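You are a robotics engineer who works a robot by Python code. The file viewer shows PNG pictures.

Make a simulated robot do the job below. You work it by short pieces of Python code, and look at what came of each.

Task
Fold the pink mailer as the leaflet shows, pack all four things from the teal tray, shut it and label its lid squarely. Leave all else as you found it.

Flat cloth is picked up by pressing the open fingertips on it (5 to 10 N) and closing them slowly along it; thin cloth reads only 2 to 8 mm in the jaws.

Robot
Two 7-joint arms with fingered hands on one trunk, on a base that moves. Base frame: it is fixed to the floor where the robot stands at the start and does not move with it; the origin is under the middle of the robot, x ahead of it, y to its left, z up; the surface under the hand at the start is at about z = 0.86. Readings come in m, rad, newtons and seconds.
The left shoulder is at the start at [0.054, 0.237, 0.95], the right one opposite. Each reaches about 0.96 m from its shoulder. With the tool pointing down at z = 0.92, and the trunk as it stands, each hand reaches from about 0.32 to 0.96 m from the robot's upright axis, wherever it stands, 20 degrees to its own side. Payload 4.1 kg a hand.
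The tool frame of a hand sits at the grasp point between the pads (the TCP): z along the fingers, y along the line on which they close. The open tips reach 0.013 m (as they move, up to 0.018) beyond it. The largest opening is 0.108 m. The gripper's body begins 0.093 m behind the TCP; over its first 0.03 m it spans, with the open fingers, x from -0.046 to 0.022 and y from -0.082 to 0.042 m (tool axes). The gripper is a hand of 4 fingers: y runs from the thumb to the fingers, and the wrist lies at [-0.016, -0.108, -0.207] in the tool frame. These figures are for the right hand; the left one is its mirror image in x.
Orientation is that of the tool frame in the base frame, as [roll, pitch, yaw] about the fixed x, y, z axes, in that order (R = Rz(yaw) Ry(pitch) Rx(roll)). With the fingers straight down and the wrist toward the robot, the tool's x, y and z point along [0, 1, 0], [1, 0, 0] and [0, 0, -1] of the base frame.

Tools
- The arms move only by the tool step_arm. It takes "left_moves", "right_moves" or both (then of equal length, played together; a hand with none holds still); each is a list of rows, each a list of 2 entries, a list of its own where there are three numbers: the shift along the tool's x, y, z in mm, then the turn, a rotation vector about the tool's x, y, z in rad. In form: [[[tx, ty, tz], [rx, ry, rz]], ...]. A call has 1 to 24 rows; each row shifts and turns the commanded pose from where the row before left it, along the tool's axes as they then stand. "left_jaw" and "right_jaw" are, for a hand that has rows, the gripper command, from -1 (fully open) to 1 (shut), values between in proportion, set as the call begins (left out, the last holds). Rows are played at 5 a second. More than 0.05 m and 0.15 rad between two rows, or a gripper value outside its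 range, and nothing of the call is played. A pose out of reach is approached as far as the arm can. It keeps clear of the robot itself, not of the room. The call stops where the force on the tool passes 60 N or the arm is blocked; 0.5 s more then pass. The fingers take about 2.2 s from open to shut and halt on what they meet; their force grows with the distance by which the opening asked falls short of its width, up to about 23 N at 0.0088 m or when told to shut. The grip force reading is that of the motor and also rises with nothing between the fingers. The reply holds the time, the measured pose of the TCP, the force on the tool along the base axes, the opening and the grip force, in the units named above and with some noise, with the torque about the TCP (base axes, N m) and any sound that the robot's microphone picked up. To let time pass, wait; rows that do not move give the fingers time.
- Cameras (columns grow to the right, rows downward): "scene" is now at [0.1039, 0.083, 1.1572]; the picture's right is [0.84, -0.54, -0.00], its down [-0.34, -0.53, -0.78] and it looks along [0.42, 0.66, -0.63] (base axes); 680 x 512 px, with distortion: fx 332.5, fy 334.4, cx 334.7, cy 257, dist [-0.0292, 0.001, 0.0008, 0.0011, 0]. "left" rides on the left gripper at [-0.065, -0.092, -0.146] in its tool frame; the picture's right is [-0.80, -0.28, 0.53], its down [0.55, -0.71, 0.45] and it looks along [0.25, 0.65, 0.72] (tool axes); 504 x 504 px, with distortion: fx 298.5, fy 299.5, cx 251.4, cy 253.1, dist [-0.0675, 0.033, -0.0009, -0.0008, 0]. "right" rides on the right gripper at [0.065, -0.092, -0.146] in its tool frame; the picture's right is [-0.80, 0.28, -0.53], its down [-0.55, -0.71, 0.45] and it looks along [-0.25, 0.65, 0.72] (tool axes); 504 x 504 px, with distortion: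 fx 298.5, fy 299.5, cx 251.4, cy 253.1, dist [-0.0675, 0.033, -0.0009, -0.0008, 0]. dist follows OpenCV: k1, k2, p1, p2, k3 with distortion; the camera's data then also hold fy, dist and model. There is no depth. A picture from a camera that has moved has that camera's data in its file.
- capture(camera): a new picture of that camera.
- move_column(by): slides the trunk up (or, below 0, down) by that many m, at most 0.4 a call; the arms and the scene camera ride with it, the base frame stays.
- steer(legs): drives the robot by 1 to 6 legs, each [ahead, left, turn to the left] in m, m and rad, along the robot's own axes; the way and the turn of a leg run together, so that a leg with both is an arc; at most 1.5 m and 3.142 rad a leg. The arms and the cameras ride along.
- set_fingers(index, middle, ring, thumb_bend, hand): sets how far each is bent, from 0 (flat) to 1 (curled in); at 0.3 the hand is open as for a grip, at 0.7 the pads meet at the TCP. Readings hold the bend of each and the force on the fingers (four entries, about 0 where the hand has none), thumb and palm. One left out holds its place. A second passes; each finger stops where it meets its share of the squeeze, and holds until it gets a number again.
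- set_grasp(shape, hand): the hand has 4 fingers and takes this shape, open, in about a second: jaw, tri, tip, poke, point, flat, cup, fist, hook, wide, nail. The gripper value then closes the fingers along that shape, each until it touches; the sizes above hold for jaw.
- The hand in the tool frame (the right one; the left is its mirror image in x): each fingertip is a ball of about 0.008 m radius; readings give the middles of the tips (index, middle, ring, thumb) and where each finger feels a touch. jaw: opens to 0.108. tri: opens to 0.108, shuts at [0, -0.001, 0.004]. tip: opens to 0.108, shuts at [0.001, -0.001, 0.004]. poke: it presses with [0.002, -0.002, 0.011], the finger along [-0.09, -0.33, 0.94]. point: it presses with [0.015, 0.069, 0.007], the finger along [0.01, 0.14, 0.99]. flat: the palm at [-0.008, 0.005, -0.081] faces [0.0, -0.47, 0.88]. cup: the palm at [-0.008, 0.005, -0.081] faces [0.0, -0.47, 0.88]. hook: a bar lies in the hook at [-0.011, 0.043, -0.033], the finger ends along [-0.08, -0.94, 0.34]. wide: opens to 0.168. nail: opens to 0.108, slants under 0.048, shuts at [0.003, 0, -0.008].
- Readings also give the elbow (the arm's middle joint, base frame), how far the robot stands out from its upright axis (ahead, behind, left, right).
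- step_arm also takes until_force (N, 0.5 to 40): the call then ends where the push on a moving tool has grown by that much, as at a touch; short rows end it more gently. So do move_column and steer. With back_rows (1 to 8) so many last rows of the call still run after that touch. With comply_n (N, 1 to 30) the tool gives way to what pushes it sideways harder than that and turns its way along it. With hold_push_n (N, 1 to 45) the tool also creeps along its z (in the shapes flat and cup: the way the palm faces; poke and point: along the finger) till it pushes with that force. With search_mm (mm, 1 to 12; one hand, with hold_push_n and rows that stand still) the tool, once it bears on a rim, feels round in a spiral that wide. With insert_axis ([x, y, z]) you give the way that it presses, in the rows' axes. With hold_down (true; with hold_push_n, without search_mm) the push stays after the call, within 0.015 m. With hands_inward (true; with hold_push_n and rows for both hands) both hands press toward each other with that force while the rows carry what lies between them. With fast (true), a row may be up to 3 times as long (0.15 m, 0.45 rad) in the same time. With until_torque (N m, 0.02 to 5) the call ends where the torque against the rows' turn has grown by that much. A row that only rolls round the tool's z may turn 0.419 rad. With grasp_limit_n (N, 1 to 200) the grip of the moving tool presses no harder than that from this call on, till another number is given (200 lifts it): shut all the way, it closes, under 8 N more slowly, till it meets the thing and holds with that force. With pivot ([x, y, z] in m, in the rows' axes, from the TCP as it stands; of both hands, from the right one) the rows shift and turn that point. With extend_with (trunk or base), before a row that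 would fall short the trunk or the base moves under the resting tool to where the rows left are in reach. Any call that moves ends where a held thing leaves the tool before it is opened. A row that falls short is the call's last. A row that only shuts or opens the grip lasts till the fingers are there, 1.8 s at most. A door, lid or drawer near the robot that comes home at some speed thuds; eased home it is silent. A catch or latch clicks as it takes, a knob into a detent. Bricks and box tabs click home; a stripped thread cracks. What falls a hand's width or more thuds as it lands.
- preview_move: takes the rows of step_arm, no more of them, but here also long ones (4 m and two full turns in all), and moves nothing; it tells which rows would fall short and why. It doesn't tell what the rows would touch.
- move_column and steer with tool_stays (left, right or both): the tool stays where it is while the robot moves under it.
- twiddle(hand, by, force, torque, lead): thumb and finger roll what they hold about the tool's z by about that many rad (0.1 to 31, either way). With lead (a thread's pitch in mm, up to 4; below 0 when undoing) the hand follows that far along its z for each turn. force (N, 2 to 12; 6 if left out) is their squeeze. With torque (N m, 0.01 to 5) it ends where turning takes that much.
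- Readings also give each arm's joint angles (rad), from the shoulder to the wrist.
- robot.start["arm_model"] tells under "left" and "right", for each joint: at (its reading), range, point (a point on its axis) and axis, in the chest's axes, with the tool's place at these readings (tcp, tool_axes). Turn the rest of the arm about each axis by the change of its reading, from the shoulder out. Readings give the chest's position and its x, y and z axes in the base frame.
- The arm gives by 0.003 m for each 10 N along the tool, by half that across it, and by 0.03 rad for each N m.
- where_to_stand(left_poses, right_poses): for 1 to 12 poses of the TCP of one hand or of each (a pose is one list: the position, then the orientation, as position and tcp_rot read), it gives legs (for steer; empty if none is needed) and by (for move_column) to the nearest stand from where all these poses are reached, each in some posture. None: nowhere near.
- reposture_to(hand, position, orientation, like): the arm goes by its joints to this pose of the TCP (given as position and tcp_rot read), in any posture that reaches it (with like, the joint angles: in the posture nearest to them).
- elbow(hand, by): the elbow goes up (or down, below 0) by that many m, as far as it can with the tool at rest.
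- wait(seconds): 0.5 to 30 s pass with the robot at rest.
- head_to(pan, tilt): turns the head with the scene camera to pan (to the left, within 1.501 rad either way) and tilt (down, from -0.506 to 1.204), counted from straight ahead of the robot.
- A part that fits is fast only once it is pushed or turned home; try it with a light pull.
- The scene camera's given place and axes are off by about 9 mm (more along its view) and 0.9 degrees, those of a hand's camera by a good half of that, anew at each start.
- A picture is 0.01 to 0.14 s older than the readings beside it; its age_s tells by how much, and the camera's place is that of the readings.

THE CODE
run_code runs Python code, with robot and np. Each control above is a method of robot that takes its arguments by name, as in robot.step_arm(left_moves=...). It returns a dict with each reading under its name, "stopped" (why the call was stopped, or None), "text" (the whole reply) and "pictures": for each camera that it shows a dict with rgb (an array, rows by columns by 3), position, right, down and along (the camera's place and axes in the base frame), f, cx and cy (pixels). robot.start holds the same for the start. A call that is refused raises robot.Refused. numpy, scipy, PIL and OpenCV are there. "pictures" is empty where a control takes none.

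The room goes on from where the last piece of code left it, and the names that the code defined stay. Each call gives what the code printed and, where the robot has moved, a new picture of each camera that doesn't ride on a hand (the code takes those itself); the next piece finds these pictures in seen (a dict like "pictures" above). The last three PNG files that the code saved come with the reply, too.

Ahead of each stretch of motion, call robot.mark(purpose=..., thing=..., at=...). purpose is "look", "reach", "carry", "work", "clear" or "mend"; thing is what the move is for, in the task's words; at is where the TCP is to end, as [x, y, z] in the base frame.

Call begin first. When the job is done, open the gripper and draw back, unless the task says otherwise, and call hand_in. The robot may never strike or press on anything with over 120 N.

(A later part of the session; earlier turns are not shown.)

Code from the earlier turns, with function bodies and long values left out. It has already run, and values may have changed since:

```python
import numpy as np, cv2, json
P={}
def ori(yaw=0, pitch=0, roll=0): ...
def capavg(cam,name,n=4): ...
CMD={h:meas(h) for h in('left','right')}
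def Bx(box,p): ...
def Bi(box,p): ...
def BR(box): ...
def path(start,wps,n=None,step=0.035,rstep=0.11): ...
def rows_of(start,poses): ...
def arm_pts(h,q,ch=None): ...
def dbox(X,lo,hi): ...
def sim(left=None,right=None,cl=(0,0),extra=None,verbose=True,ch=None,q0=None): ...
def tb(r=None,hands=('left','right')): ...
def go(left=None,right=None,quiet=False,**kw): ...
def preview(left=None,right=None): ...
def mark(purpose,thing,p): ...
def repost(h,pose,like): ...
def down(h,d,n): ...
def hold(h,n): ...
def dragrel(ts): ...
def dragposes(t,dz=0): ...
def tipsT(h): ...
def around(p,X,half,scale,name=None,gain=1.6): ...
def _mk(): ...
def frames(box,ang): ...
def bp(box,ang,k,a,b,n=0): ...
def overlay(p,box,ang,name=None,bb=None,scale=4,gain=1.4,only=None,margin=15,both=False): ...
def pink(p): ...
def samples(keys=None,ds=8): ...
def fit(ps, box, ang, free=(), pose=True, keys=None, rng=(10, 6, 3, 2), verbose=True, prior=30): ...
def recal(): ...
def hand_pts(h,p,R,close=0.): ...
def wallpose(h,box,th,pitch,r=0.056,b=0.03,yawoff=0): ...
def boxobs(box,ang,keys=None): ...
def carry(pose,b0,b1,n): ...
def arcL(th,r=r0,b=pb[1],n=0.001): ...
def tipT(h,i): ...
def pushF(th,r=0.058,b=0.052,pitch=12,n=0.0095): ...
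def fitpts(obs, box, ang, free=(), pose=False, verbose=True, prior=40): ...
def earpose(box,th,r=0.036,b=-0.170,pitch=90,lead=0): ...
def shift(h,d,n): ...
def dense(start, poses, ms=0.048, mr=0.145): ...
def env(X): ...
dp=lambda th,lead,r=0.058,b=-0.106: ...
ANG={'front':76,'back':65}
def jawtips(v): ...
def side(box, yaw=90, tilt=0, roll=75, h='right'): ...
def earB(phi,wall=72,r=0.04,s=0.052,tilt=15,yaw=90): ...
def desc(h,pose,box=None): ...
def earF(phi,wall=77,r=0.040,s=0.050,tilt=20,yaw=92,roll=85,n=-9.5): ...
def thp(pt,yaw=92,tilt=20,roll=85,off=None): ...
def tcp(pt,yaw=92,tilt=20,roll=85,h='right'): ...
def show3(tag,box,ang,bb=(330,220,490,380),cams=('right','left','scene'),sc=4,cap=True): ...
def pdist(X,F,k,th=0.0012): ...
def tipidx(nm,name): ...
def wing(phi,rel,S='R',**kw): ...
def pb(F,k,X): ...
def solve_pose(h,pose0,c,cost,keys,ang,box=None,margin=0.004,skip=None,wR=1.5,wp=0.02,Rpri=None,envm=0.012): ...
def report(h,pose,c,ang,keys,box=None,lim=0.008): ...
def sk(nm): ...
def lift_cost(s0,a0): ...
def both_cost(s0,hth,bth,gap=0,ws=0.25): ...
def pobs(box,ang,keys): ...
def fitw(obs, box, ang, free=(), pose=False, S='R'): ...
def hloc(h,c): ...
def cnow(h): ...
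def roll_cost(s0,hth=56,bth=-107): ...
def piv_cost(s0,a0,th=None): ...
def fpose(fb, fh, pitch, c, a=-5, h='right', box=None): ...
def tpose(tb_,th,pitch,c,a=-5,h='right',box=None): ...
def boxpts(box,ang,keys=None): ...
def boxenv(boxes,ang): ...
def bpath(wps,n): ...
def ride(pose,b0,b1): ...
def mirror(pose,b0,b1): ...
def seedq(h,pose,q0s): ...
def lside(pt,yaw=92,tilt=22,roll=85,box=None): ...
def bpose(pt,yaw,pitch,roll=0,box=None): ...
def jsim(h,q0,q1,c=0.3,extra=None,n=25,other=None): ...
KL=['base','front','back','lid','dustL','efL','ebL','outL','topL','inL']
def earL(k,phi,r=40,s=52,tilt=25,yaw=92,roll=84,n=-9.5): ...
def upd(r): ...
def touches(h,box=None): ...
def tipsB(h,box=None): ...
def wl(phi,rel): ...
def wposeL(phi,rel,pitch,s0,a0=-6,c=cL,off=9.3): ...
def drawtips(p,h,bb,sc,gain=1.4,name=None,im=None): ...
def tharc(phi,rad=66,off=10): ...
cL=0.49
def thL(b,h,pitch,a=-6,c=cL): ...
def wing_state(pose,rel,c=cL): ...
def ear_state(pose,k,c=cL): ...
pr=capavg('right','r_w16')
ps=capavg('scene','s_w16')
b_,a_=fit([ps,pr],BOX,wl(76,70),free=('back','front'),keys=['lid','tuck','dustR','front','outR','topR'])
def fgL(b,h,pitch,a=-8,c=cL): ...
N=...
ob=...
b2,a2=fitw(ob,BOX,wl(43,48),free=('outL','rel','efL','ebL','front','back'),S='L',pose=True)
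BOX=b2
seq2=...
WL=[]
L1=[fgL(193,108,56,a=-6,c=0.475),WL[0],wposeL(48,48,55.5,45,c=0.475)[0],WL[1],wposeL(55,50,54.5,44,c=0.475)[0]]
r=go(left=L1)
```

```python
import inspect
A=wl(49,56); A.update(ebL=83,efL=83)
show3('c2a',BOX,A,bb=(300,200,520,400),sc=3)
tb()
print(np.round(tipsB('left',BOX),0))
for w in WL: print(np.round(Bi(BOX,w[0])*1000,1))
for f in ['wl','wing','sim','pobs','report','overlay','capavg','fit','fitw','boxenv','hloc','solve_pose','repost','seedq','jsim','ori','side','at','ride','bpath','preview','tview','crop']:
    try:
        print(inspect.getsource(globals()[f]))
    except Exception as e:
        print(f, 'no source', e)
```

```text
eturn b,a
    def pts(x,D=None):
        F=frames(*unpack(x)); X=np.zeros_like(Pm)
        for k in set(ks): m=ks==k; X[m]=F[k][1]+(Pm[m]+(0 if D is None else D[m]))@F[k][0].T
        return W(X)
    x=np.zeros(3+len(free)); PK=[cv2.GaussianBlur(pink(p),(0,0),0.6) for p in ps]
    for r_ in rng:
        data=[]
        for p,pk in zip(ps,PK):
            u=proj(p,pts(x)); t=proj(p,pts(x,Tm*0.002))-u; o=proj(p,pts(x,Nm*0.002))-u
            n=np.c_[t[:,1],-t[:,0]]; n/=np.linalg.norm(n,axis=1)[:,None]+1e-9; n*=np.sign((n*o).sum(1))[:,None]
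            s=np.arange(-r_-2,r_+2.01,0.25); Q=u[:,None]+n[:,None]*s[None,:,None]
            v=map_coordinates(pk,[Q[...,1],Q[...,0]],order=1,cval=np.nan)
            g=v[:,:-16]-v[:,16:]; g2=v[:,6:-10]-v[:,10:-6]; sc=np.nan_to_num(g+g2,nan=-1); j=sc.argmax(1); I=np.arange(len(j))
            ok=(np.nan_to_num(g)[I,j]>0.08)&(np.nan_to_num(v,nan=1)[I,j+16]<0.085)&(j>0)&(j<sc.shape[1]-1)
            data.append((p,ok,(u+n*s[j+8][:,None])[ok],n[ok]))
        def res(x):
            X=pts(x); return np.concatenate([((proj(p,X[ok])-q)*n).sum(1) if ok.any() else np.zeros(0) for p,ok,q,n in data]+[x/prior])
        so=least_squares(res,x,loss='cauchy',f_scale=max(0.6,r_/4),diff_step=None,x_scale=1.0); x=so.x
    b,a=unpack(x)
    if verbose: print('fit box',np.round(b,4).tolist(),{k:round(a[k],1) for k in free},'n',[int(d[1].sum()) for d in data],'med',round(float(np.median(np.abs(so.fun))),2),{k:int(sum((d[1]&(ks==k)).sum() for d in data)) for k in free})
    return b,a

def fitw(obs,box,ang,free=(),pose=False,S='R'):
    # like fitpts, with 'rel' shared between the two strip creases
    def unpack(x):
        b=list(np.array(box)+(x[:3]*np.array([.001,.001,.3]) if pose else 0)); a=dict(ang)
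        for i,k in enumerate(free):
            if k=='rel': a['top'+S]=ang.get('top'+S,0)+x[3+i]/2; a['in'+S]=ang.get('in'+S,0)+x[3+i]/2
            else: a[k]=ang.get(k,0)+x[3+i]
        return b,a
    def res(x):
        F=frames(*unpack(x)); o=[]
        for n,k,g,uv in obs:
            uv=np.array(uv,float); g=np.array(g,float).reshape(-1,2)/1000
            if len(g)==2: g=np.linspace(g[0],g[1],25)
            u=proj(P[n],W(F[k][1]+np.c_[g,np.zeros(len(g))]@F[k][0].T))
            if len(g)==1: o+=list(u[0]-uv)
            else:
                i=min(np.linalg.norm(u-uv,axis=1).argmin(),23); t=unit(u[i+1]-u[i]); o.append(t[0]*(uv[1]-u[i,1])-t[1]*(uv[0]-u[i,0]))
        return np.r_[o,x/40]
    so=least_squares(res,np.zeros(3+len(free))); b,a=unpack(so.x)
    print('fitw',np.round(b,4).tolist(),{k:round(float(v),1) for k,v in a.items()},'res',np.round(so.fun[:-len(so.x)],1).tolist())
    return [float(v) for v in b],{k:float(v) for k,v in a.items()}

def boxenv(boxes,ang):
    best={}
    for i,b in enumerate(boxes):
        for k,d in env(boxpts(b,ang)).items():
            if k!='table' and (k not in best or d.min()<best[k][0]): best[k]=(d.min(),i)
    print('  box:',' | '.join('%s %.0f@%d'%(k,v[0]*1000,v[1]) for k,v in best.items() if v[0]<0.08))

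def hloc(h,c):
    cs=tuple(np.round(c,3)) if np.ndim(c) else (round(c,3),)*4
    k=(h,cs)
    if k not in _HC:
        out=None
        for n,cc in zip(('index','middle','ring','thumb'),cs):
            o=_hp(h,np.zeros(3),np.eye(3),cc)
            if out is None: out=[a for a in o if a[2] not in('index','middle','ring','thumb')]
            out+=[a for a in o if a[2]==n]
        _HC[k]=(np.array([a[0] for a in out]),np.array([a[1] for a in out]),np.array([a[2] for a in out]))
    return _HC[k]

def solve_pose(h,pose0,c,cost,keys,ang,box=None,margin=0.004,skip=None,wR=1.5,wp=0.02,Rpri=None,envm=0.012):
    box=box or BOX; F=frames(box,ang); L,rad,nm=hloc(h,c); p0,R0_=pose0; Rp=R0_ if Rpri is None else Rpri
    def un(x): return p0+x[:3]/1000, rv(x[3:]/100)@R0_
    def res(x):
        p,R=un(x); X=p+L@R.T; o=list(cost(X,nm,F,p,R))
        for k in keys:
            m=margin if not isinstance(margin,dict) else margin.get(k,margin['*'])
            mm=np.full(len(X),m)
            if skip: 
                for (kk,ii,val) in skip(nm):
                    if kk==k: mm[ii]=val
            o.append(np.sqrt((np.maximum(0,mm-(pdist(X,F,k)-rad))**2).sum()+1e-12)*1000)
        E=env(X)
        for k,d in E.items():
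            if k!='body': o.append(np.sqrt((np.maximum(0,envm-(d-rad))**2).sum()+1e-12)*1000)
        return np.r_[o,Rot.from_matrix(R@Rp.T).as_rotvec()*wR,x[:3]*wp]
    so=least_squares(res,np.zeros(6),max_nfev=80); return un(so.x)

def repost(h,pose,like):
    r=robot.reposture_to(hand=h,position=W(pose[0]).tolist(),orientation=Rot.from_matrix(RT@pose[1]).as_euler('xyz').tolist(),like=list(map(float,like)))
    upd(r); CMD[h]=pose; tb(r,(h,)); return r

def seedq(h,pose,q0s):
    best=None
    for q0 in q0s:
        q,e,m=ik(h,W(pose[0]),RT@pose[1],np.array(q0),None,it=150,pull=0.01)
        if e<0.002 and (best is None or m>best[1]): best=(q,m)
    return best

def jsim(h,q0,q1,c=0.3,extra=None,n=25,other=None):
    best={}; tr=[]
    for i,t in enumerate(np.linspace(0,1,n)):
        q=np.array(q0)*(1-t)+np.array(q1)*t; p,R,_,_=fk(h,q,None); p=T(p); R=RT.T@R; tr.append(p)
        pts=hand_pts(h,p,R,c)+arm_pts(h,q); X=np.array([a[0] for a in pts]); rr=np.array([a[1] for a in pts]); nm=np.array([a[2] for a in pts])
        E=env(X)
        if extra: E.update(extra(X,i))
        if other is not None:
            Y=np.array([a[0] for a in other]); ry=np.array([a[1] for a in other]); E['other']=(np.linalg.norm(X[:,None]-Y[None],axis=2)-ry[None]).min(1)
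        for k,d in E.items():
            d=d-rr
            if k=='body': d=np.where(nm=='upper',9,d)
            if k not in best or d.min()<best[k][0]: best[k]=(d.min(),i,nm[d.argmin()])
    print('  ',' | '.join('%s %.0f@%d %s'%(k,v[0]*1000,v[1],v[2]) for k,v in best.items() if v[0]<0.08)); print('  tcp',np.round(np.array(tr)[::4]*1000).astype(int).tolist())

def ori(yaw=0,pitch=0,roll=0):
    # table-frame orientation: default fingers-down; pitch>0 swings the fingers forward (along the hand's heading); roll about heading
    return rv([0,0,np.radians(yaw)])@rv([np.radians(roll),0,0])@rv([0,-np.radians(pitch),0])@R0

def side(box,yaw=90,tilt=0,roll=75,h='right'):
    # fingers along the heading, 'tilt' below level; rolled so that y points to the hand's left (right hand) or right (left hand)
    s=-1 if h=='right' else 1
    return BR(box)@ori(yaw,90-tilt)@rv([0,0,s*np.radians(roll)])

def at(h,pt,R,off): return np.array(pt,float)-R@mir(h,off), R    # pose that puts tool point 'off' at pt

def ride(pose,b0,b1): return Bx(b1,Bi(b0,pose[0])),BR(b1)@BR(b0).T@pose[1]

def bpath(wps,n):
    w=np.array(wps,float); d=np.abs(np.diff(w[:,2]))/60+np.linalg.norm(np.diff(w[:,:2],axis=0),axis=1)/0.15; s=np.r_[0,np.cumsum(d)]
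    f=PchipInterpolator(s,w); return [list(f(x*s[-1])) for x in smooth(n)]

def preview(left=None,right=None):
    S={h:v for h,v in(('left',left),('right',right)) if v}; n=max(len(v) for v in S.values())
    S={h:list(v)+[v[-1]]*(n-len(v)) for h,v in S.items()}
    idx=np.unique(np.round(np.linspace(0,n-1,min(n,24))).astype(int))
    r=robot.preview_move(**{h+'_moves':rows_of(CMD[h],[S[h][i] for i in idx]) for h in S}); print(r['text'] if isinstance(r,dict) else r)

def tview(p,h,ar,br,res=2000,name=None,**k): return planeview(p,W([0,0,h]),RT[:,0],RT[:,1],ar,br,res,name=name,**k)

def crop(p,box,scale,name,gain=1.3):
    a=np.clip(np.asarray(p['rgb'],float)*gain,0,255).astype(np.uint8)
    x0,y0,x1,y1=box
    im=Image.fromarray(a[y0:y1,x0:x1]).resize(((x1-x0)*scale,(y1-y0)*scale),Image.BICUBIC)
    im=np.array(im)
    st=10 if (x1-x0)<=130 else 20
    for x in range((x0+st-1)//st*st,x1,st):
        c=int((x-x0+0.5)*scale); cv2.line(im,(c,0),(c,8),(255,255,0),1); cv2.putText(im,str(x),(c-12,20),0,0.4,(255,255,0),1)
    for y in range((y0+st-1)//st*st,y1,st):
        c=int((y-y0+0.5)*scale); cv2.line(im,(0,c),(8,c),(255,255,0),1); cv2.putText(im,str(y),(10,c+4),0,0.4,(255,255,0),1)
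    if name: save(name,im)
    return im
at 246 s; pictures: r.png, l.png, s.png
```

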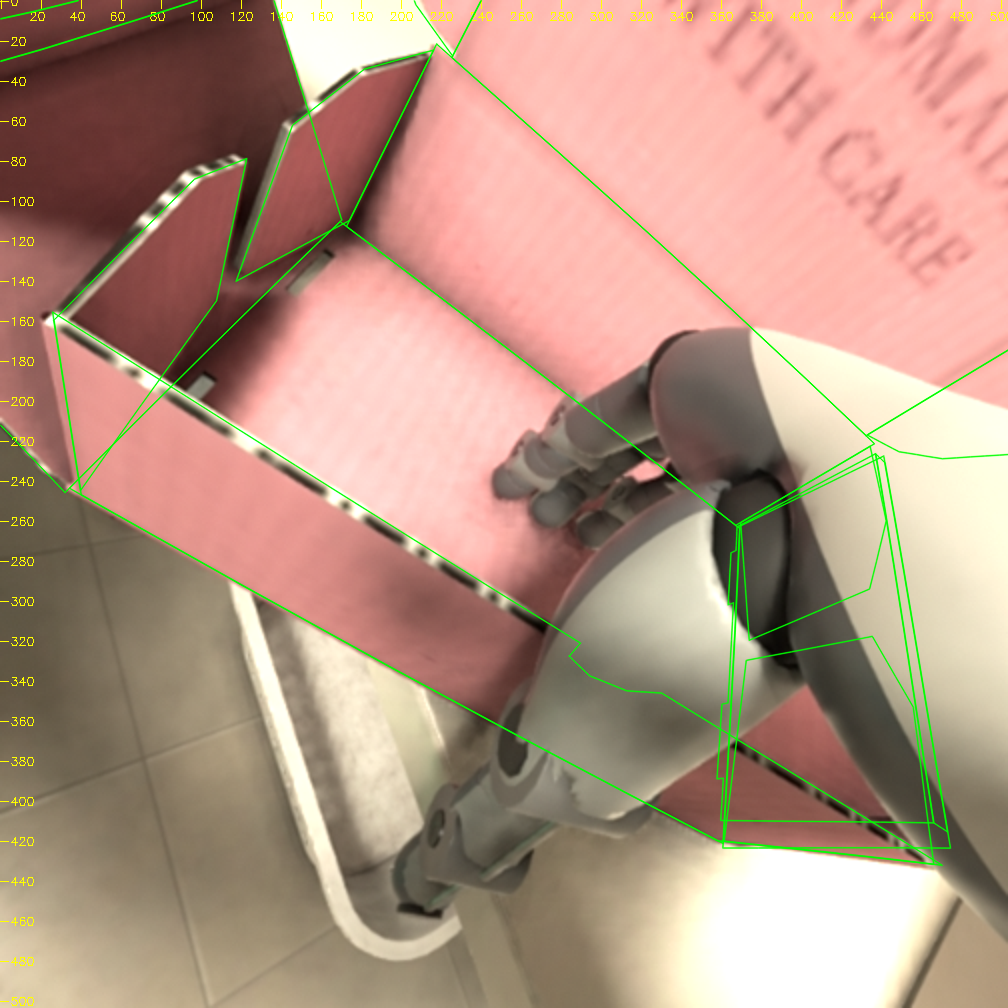

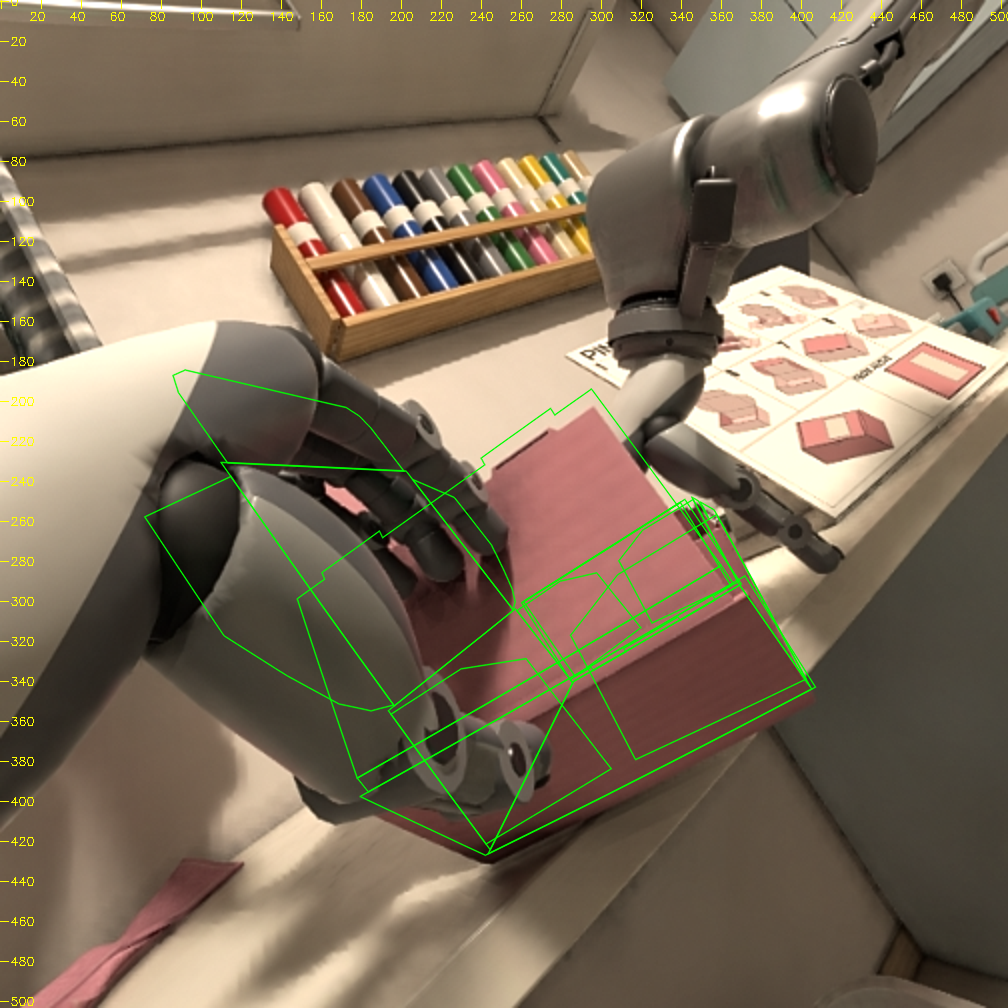

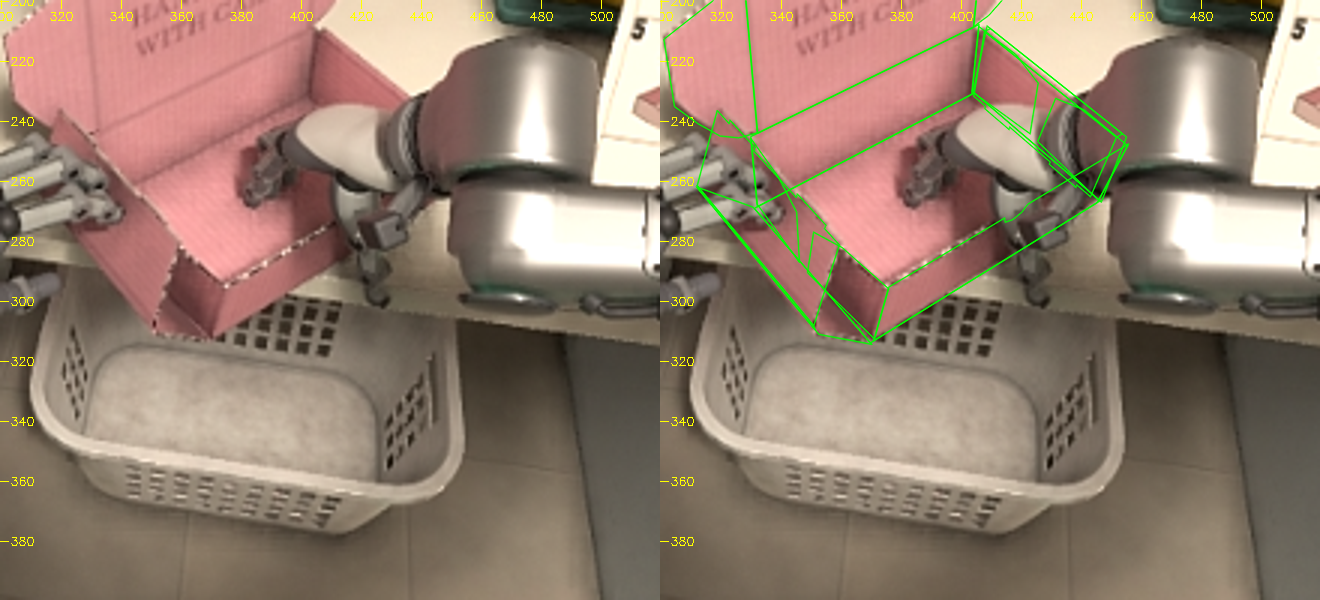

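```python
tb()
print(np.round(tipsB('left',BOX),0))
for w in WL: 
    print(np.round(Bi(BOX,w[0])*1000,1) if np.ndim(w[0])==1 else w)
```

```text
left [-82.9 218.3  88.5] err [-2.3 -0.5  1.8] [-0.2 -0.4  0.1] F [-0.6  0.   1.1] M [ 0.01 -0.02  0.02] gap 0.0556 ff [0.4, 0.1, 0.0, 0.1, 0.0, 0.0] q [-0.0, 0.68, -0.64, 2.04, -0.37, 0.04, 0.89]
   right [ 6.5 54.8 16.4] err [-0.   2.3  5.2] [ 0.6 -1.   0.3] F [-3. -1. 16.] M [ 0.52 -0.79  0.04] gap 0.1037 ff [0.0, 15.7, 0.1, 0.0, 0.0, 0.0] q [1.1, 0.84, -1.52, 1.93, 0.67, -0.8, 0.92]
[[-15. 158. 115.]
 [  2. 160. 116.]
 [ 19. 163. 118.]
 [ -5. 202.  57.]]
[ -6.  206.7  76.4]
[ -6.  188.7  85.1]
[ -6.  168.3  91.4]
[ -6.  146.7  93.5]
[ -6.  127.5  91.6]
[ -6.  111.4  86.7]
[ -6.  104.8  79.1]
[ -6.  103.4  71. ]
[ -6.  102.7  62.3]
at 246 s; pictures: none, as the robot has not moved
```

```python
print(np.round(Bi(BOX,CMD['left'][0])*1000,1))
PR=[(None,None),(None,None),(62,51),(72,54),(81,58),(88,65),(90,78),(90,92),(90,105)]
for w,(ph,re) in zip(WL[2:],PR[2:]):
    print(ph,re,report('left',w,0.475,wl(ph,re),['outL','topL','inL','dustL','lid','front','back'],lim=0.015))
sim(left=WL[2:],cl=(0.475,0))
```

```text
[ -6.  182.5  86.7]
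62 51 p [ -6.  168.3  91.4] z [ 0.  -0.8 -0.6] y [ 0.  -0.6  0.8] th [ -2. 188.  61.] ix [-15. 144. 118.] | inL/index -0, inL/middle -0, inL/ring 3
72 54 p [ -6.  146.7  93.5] z [ 0.   -0.78 -0.63] y [ 0.   -0.63  0.78] th [ -2. 168.  64.] ix [-15. 121. 119.] | inL/index -0, inL/middle -0, inL/ring 4
81 58 p [ -6.  127.5  91.6] z [ 0.   -0.74 -0.67] y [ 0.   -0.67  0.74] th [ -2. 150.  63.] ix [-15. 101. 116.] | outL/thumb 13, topL/thumb 15, inL/index -0, inL/middle -0, inL/ring 4
88 65 p [ -6.  111.4  86.7] z [ 0.   -0.69 -0.72] y [ 0.   -0.72  0.69] th [ -2. 136.  60.] ix [-15.  83. 109.] | outL/thumb 7, topL/thumb 13, inL/index -0, inL/middle -0, inL/ring 4
90 78 p [ -6.  104.8  79.1] z [ 0.   -0.63 -0.78] y [ 0.   -0.78  0.63] th [ -2. 131.  54.] ix [-15.  74.  99.] | outL/thumb 5, inL/index -1, inL/middle -0, inL/ring 3
90 92 p [ -6.  103.4  71. ] z [ 0.   -0.57 -0.82] y [ 0.   -0.82  0.57] th [ -2. 132.  48.] ix [-15.  72.  88.] | outL/thumb 5, inL/index -1, inL/middle -0, inL/ring 3
90 105 p [ -6.  102.7  62.3] z [ 0.   -0.54 -0.84] y [ 0.   -0.84  0.54] th [ -2. 132.  40.] ix [-15.  71.  78.] | outL/thumb 5, inL/index -1, inL/middle -0, inL/ring 2
  n 7 joint margin {'left': (np.float64(0.48), 0)} {'left': [0.53, 0.83, -1.1, 2.02, -0.12, -0.45, 1.04]}
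at 246 s; pictures: none, as the robot has not moved
```

```python
mark('work','left side wall of the pink mailer',WL[5][0])
Lp=path(CMD['left'],WL[2:6],n=10)
r=go(left=Lp,until_force=14)
tb(None,('right',))
print(np.round(tipsB('left',BOX),0))
show3('c2b',BOX,wl(88,65),bb=(300,200,520,400),sc=3)
```

```text
t 250.2 stopped None ["left joints allow a turn about the tool's z of: [5.061, -1.571]"]
   left [-32.5 168.7  86.3] err [-1.3  1.  -0.4] [ 0.1 -0.3  0.2] F [-0.9  0.4  0.4] M [-0.02 -0.03  0.05] gap 0.0566 ff [0.0, 0.7, 0.0, 0.1, 0.6, 0.1] q [0.32, 0.74, -0.89, 2.02, -0.26, -0.29, 0.97]
   right [ 6.1 52.7 16.6] err [-0.4  0.1  5.4] [ 0.8 -1.   0.4] F [-3.4 -1.4 16.8] M [ 0.53 -0.79  0.06] gap 0.1039 ff [0.0, 16.1, 0.0, 0.1, 0.1, 0.1] q [1.1, 0.84, -1.52, 1.94, 0.67, -0.8, 0.92]
[[-14.  84. 108.]
 [  4.  85. 108.]
 [ 21.  87. 112.]
 [ -2. 138.  59.]]
at 250 s; pictures: scene, r.png, l.png, s.png
```

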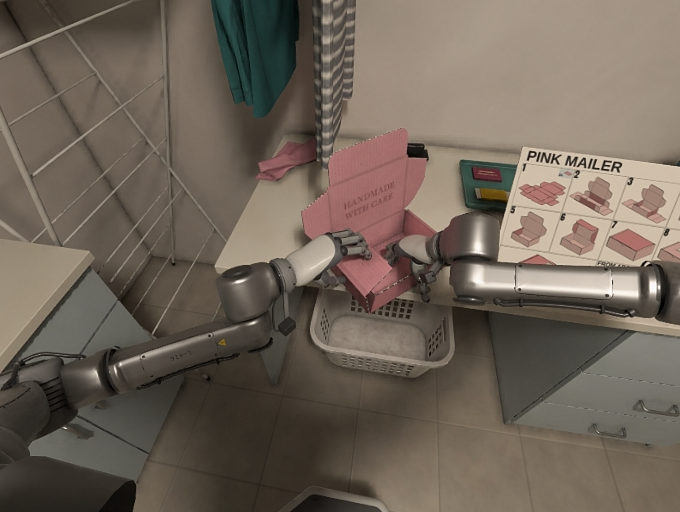

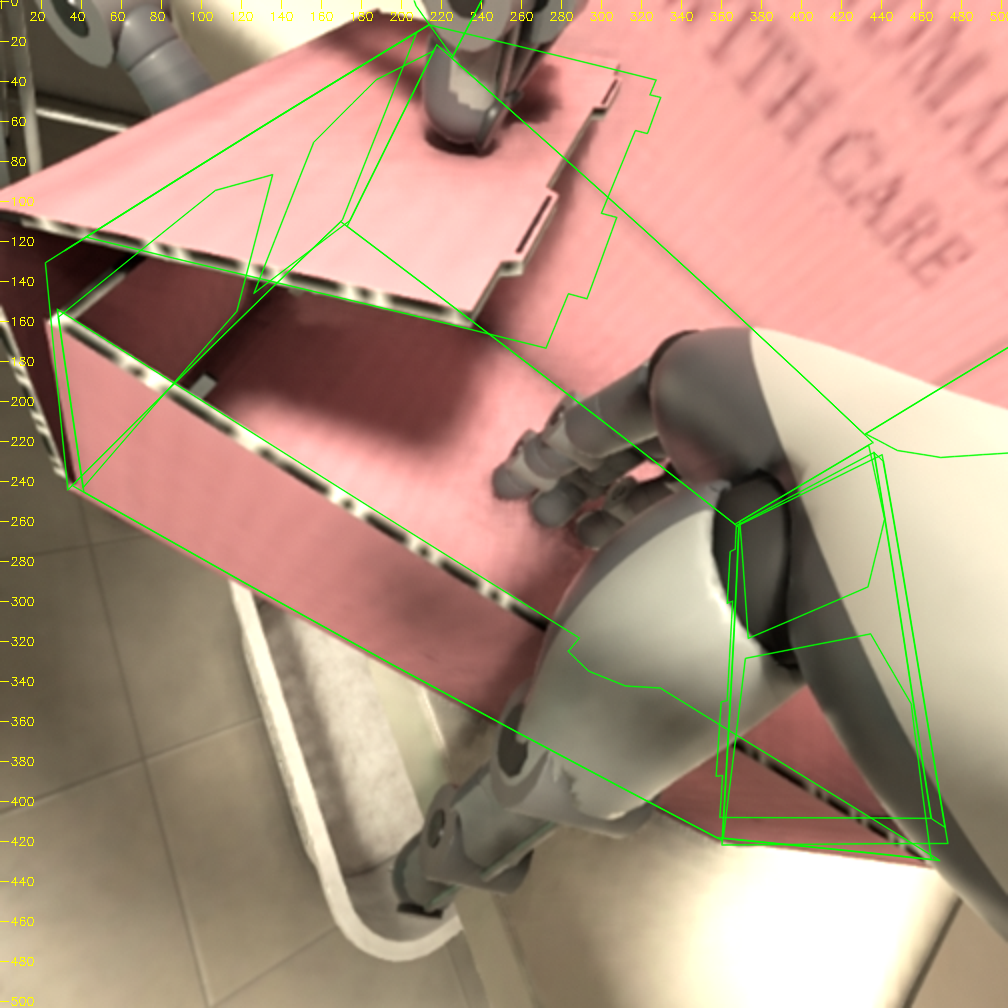

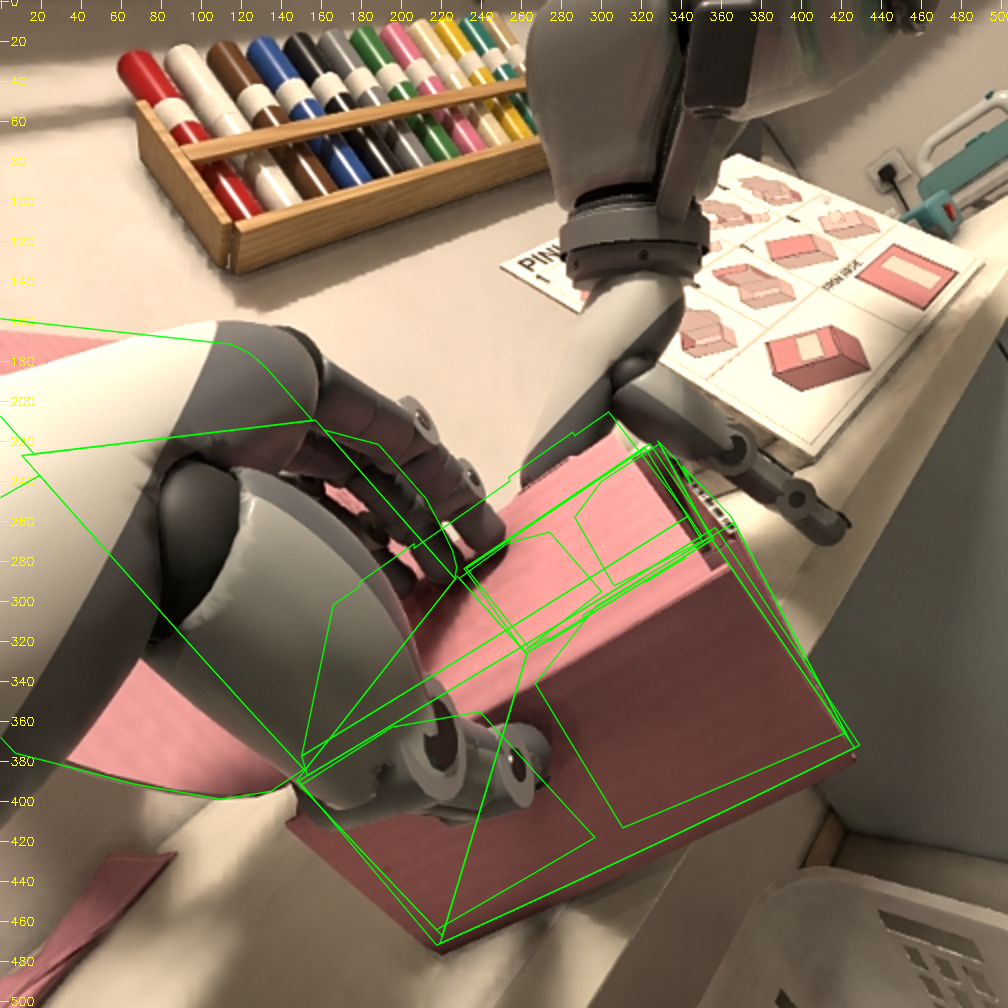

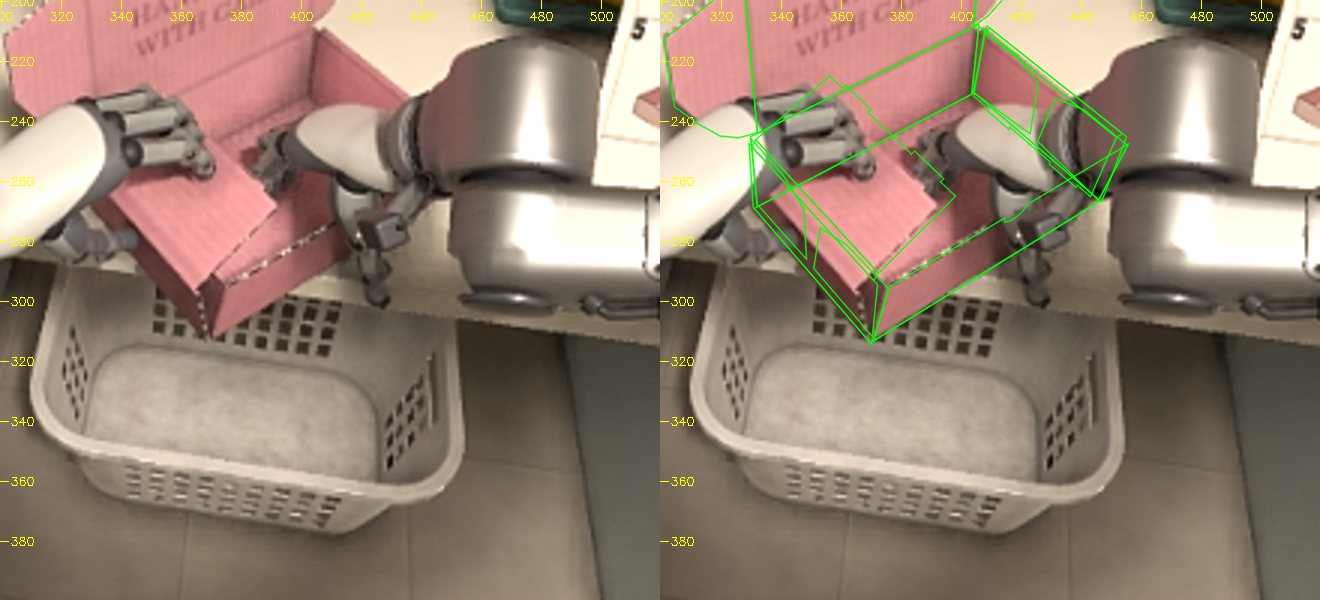

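```python
Lp=path(CMD['left'],WL[6:],n=7)
r=go(left=Lp,until_force=14)
tb(None,('right',))
print(np.round(tipsB('left',BOX),0), touches('left',BOX))
show3('c2c',BOX,wl(90,105),bb=(300,200,520,400),sc=3)
```

```text
t 252.1 stopped None ["left joints allow a turn about the tool's z of: [4.538, -1.92]"]
   left [-27.4 162.1  63. ] err [-2.2  0.6  0.7] [-0.2 -0.4 -0. ] F [ 1.1 -0.5  3.4] M [-0.09 -0.11 -0.01] gap 0.057 ff [0.2, 3.1, 0.0, 0.0, 0.0, 0.1] q [0.52, 0.83, -1.1, 2.02, -0.14, -0.45, 1.05]
   right [ 6.2 52.8 16.3] err [-0.3  0.2  5.1] [ 0.8 -1.   0.3] F [-2.5 -1.5 15.7] M [ 0.51 -0.81  0.05] gap 0.1036 ff [0.0, 15.6, 0.0, 0.0, 0.1, 0.0] q [1.09, 0.84, -1.52, 1.93, 0.67, -0.8, 0.92]
[[-15.  72.  79.]
 [  2.  71.  80.]
 [ 20.  75.  83.]
 [ -4. 133.  40.]] [[-15.0, 73.5, 73.4], [2.0, 67.7, 72.1], None, None]
at 252 s; pictures: scene, r.png, l.png, s.png
```

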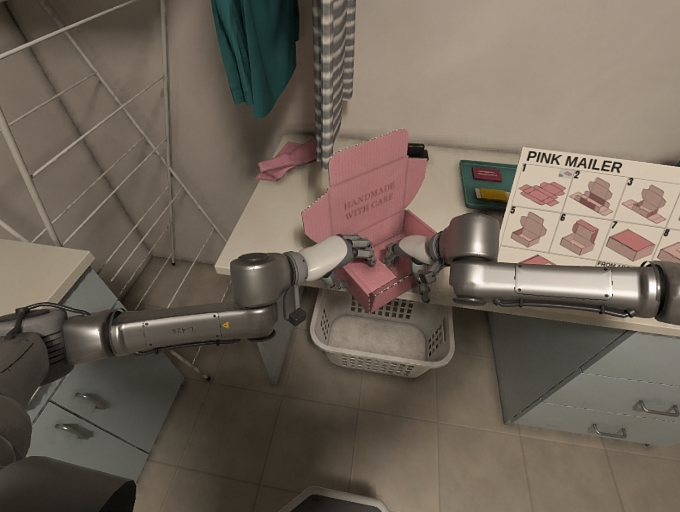

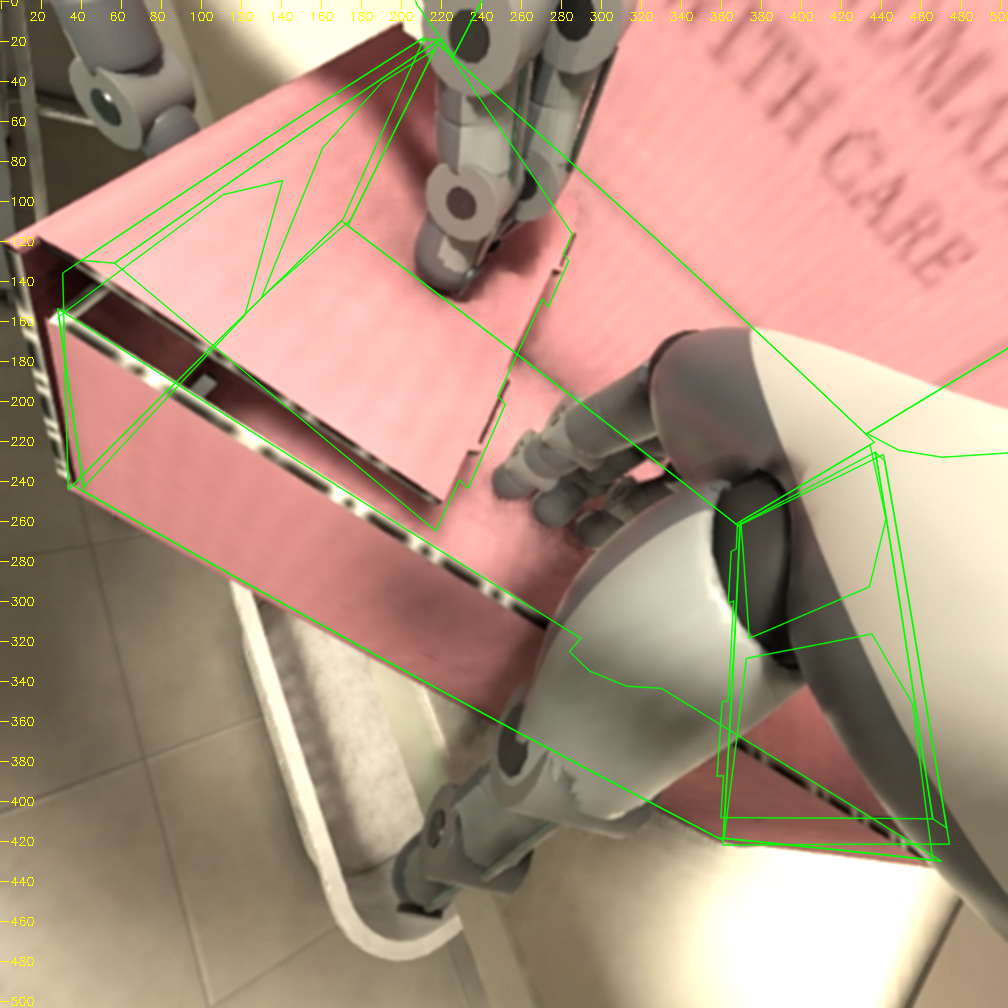

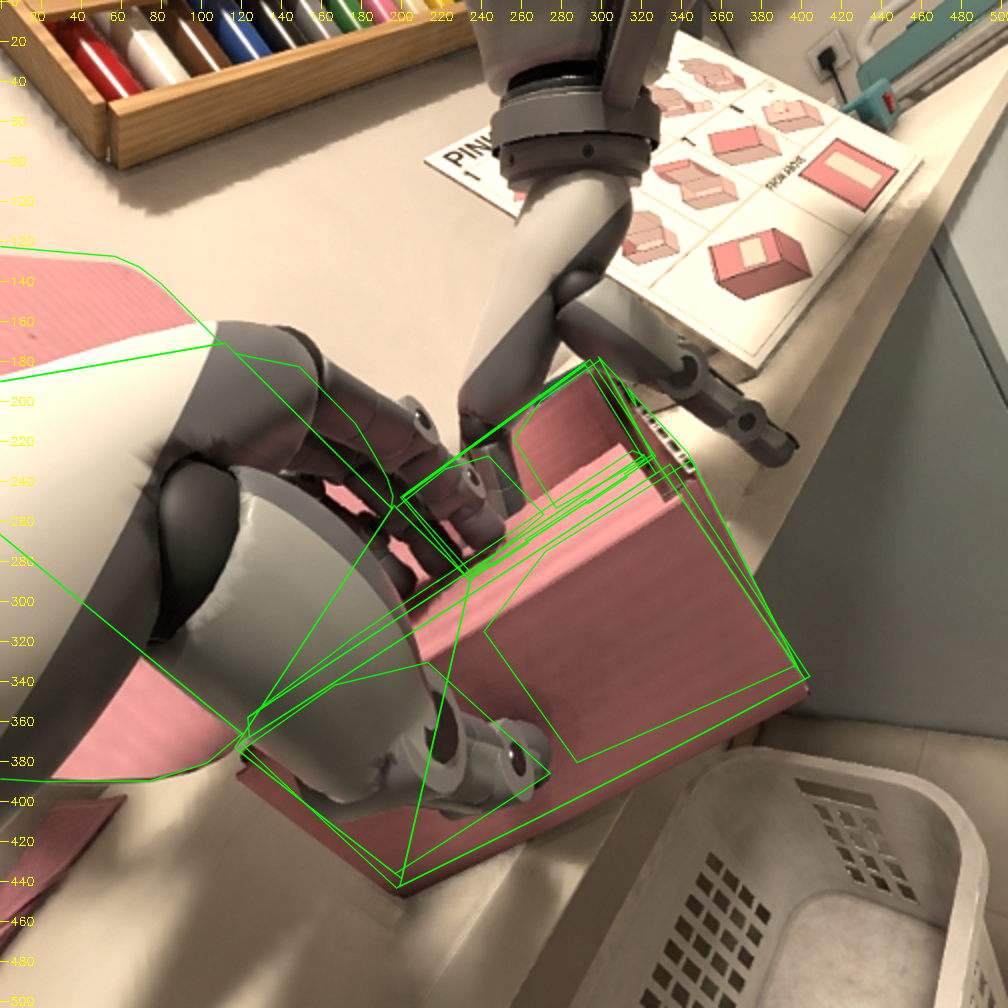

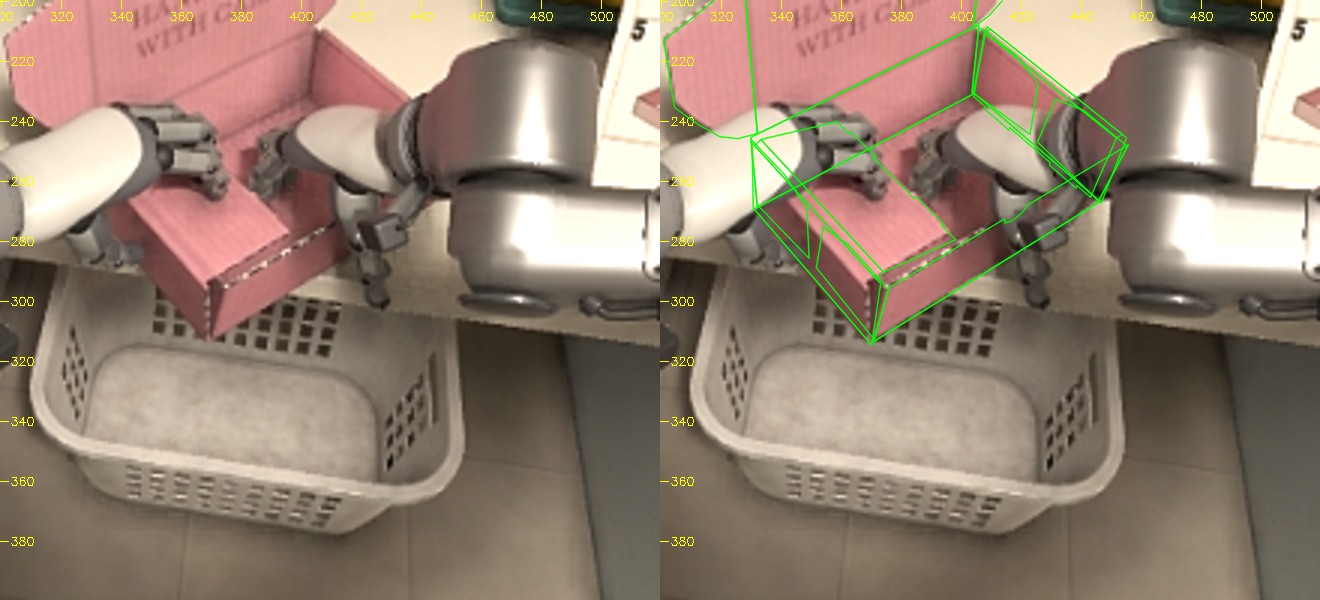

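```python
w1=tpose(-128.5,41,22,0.55,a=-4,h='left'); w2=tpose(-127.5,41,12,0.63,a=-4,h='left')
for w,c,(ph,re) in ((w1,0.55,(90,120)),(w2,0.63,(90,136))):
    print(report('left',w,c,wl(ph,re),['outL','topL','inL','dustL','lid','front','back'],lim=0.015))
Lp=path(CMD['left'],[w1,w2],n=9)
sim(left=Lp,cl=(0.6,0))
```

```text
p [-4.  99.6 55.9] z [ 0.   -0.37 -0.93] y [ 0.   -0.93  0.37] th [ -1. 129.  41.] ix [-13.  69.  64.] | outL/thumb 2, inL/index -2, inL/middle -1, inL/ring 1
p [ -4.  100.5  49.8] z [ 0.   -0.21 -0.98] y [ 0.   -0.98  0.21] th [ -1. 128.  41.] ix [-13.  73.  52.] | outL/thumb 1, topL/thumb-4 12, inL/index -1, inL/middle -1, inL/ring 1
  n 9 joint margin {'left': (np.float64(0.45), 8)} {'left': [0.93, 0.88, -1.4, 2.07, 0.35, -0.72, 1.0]}
   hands 39@8 middle/palm
at 252 s; pictures: none, as the robot has not moved
```

```python
r=go(left=Lp,left_jaw=0.26,grasp_limit_n=200)
tb(None,('right',))
print(np.round(tipsB('left',BOX),0), touches('left',BOX), cnow('left'))
show3('c2d',BOX,wl(90,136),bb=(300,200,520,400),sc=3)
```

```text
t 254.3 stopped None ["left joints allow a turn about the tool's z of: [4.538, -1.571]"]
   left [-23.4 161.4  49.2] err [-1.2  0.1 -0.6] [-0.1 -0.4 -0.2] F [0.1 0.1 3.4] M [-0.03 -0.04 -0.03] gap 0.0414 ff [2.0, 0.9, 0.2, 0.1, 3.3, 0.0] q [0.91, 0.88, -1.39, 2.08, 0.33, -0.73, 1.0]
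   right [ 6.3 52.6 16.6] err [-0.2  0.1  5.4] [ 0.7 -1.1  0.3] F [-3.3 -1.  16.4] M [ 0.54 -0.81  0.02] gap 0.1039 ff [0.0, 15.8, 0.0, 0.0, 0.0, 0.0] q [1.09, 0.84, -1.52, 1.94, 0.67, -0.8, 0.92]
[[-14.  72.  51.]
 [  5.  70.  52.]
 [ 22.  75.  55.]
 [ -3. 124.  42.]] [[-14.3, 75.0, 46.9], [2.5, 72.6, 45.9], None, [-2.8, 118.1, 41.0]] (0.5999999999999999, 0.5722222222222222, 0.6481481481481483, 0.7076923076923077)
at 254 s; pictures: scene, r.png, l.png, s.png
```

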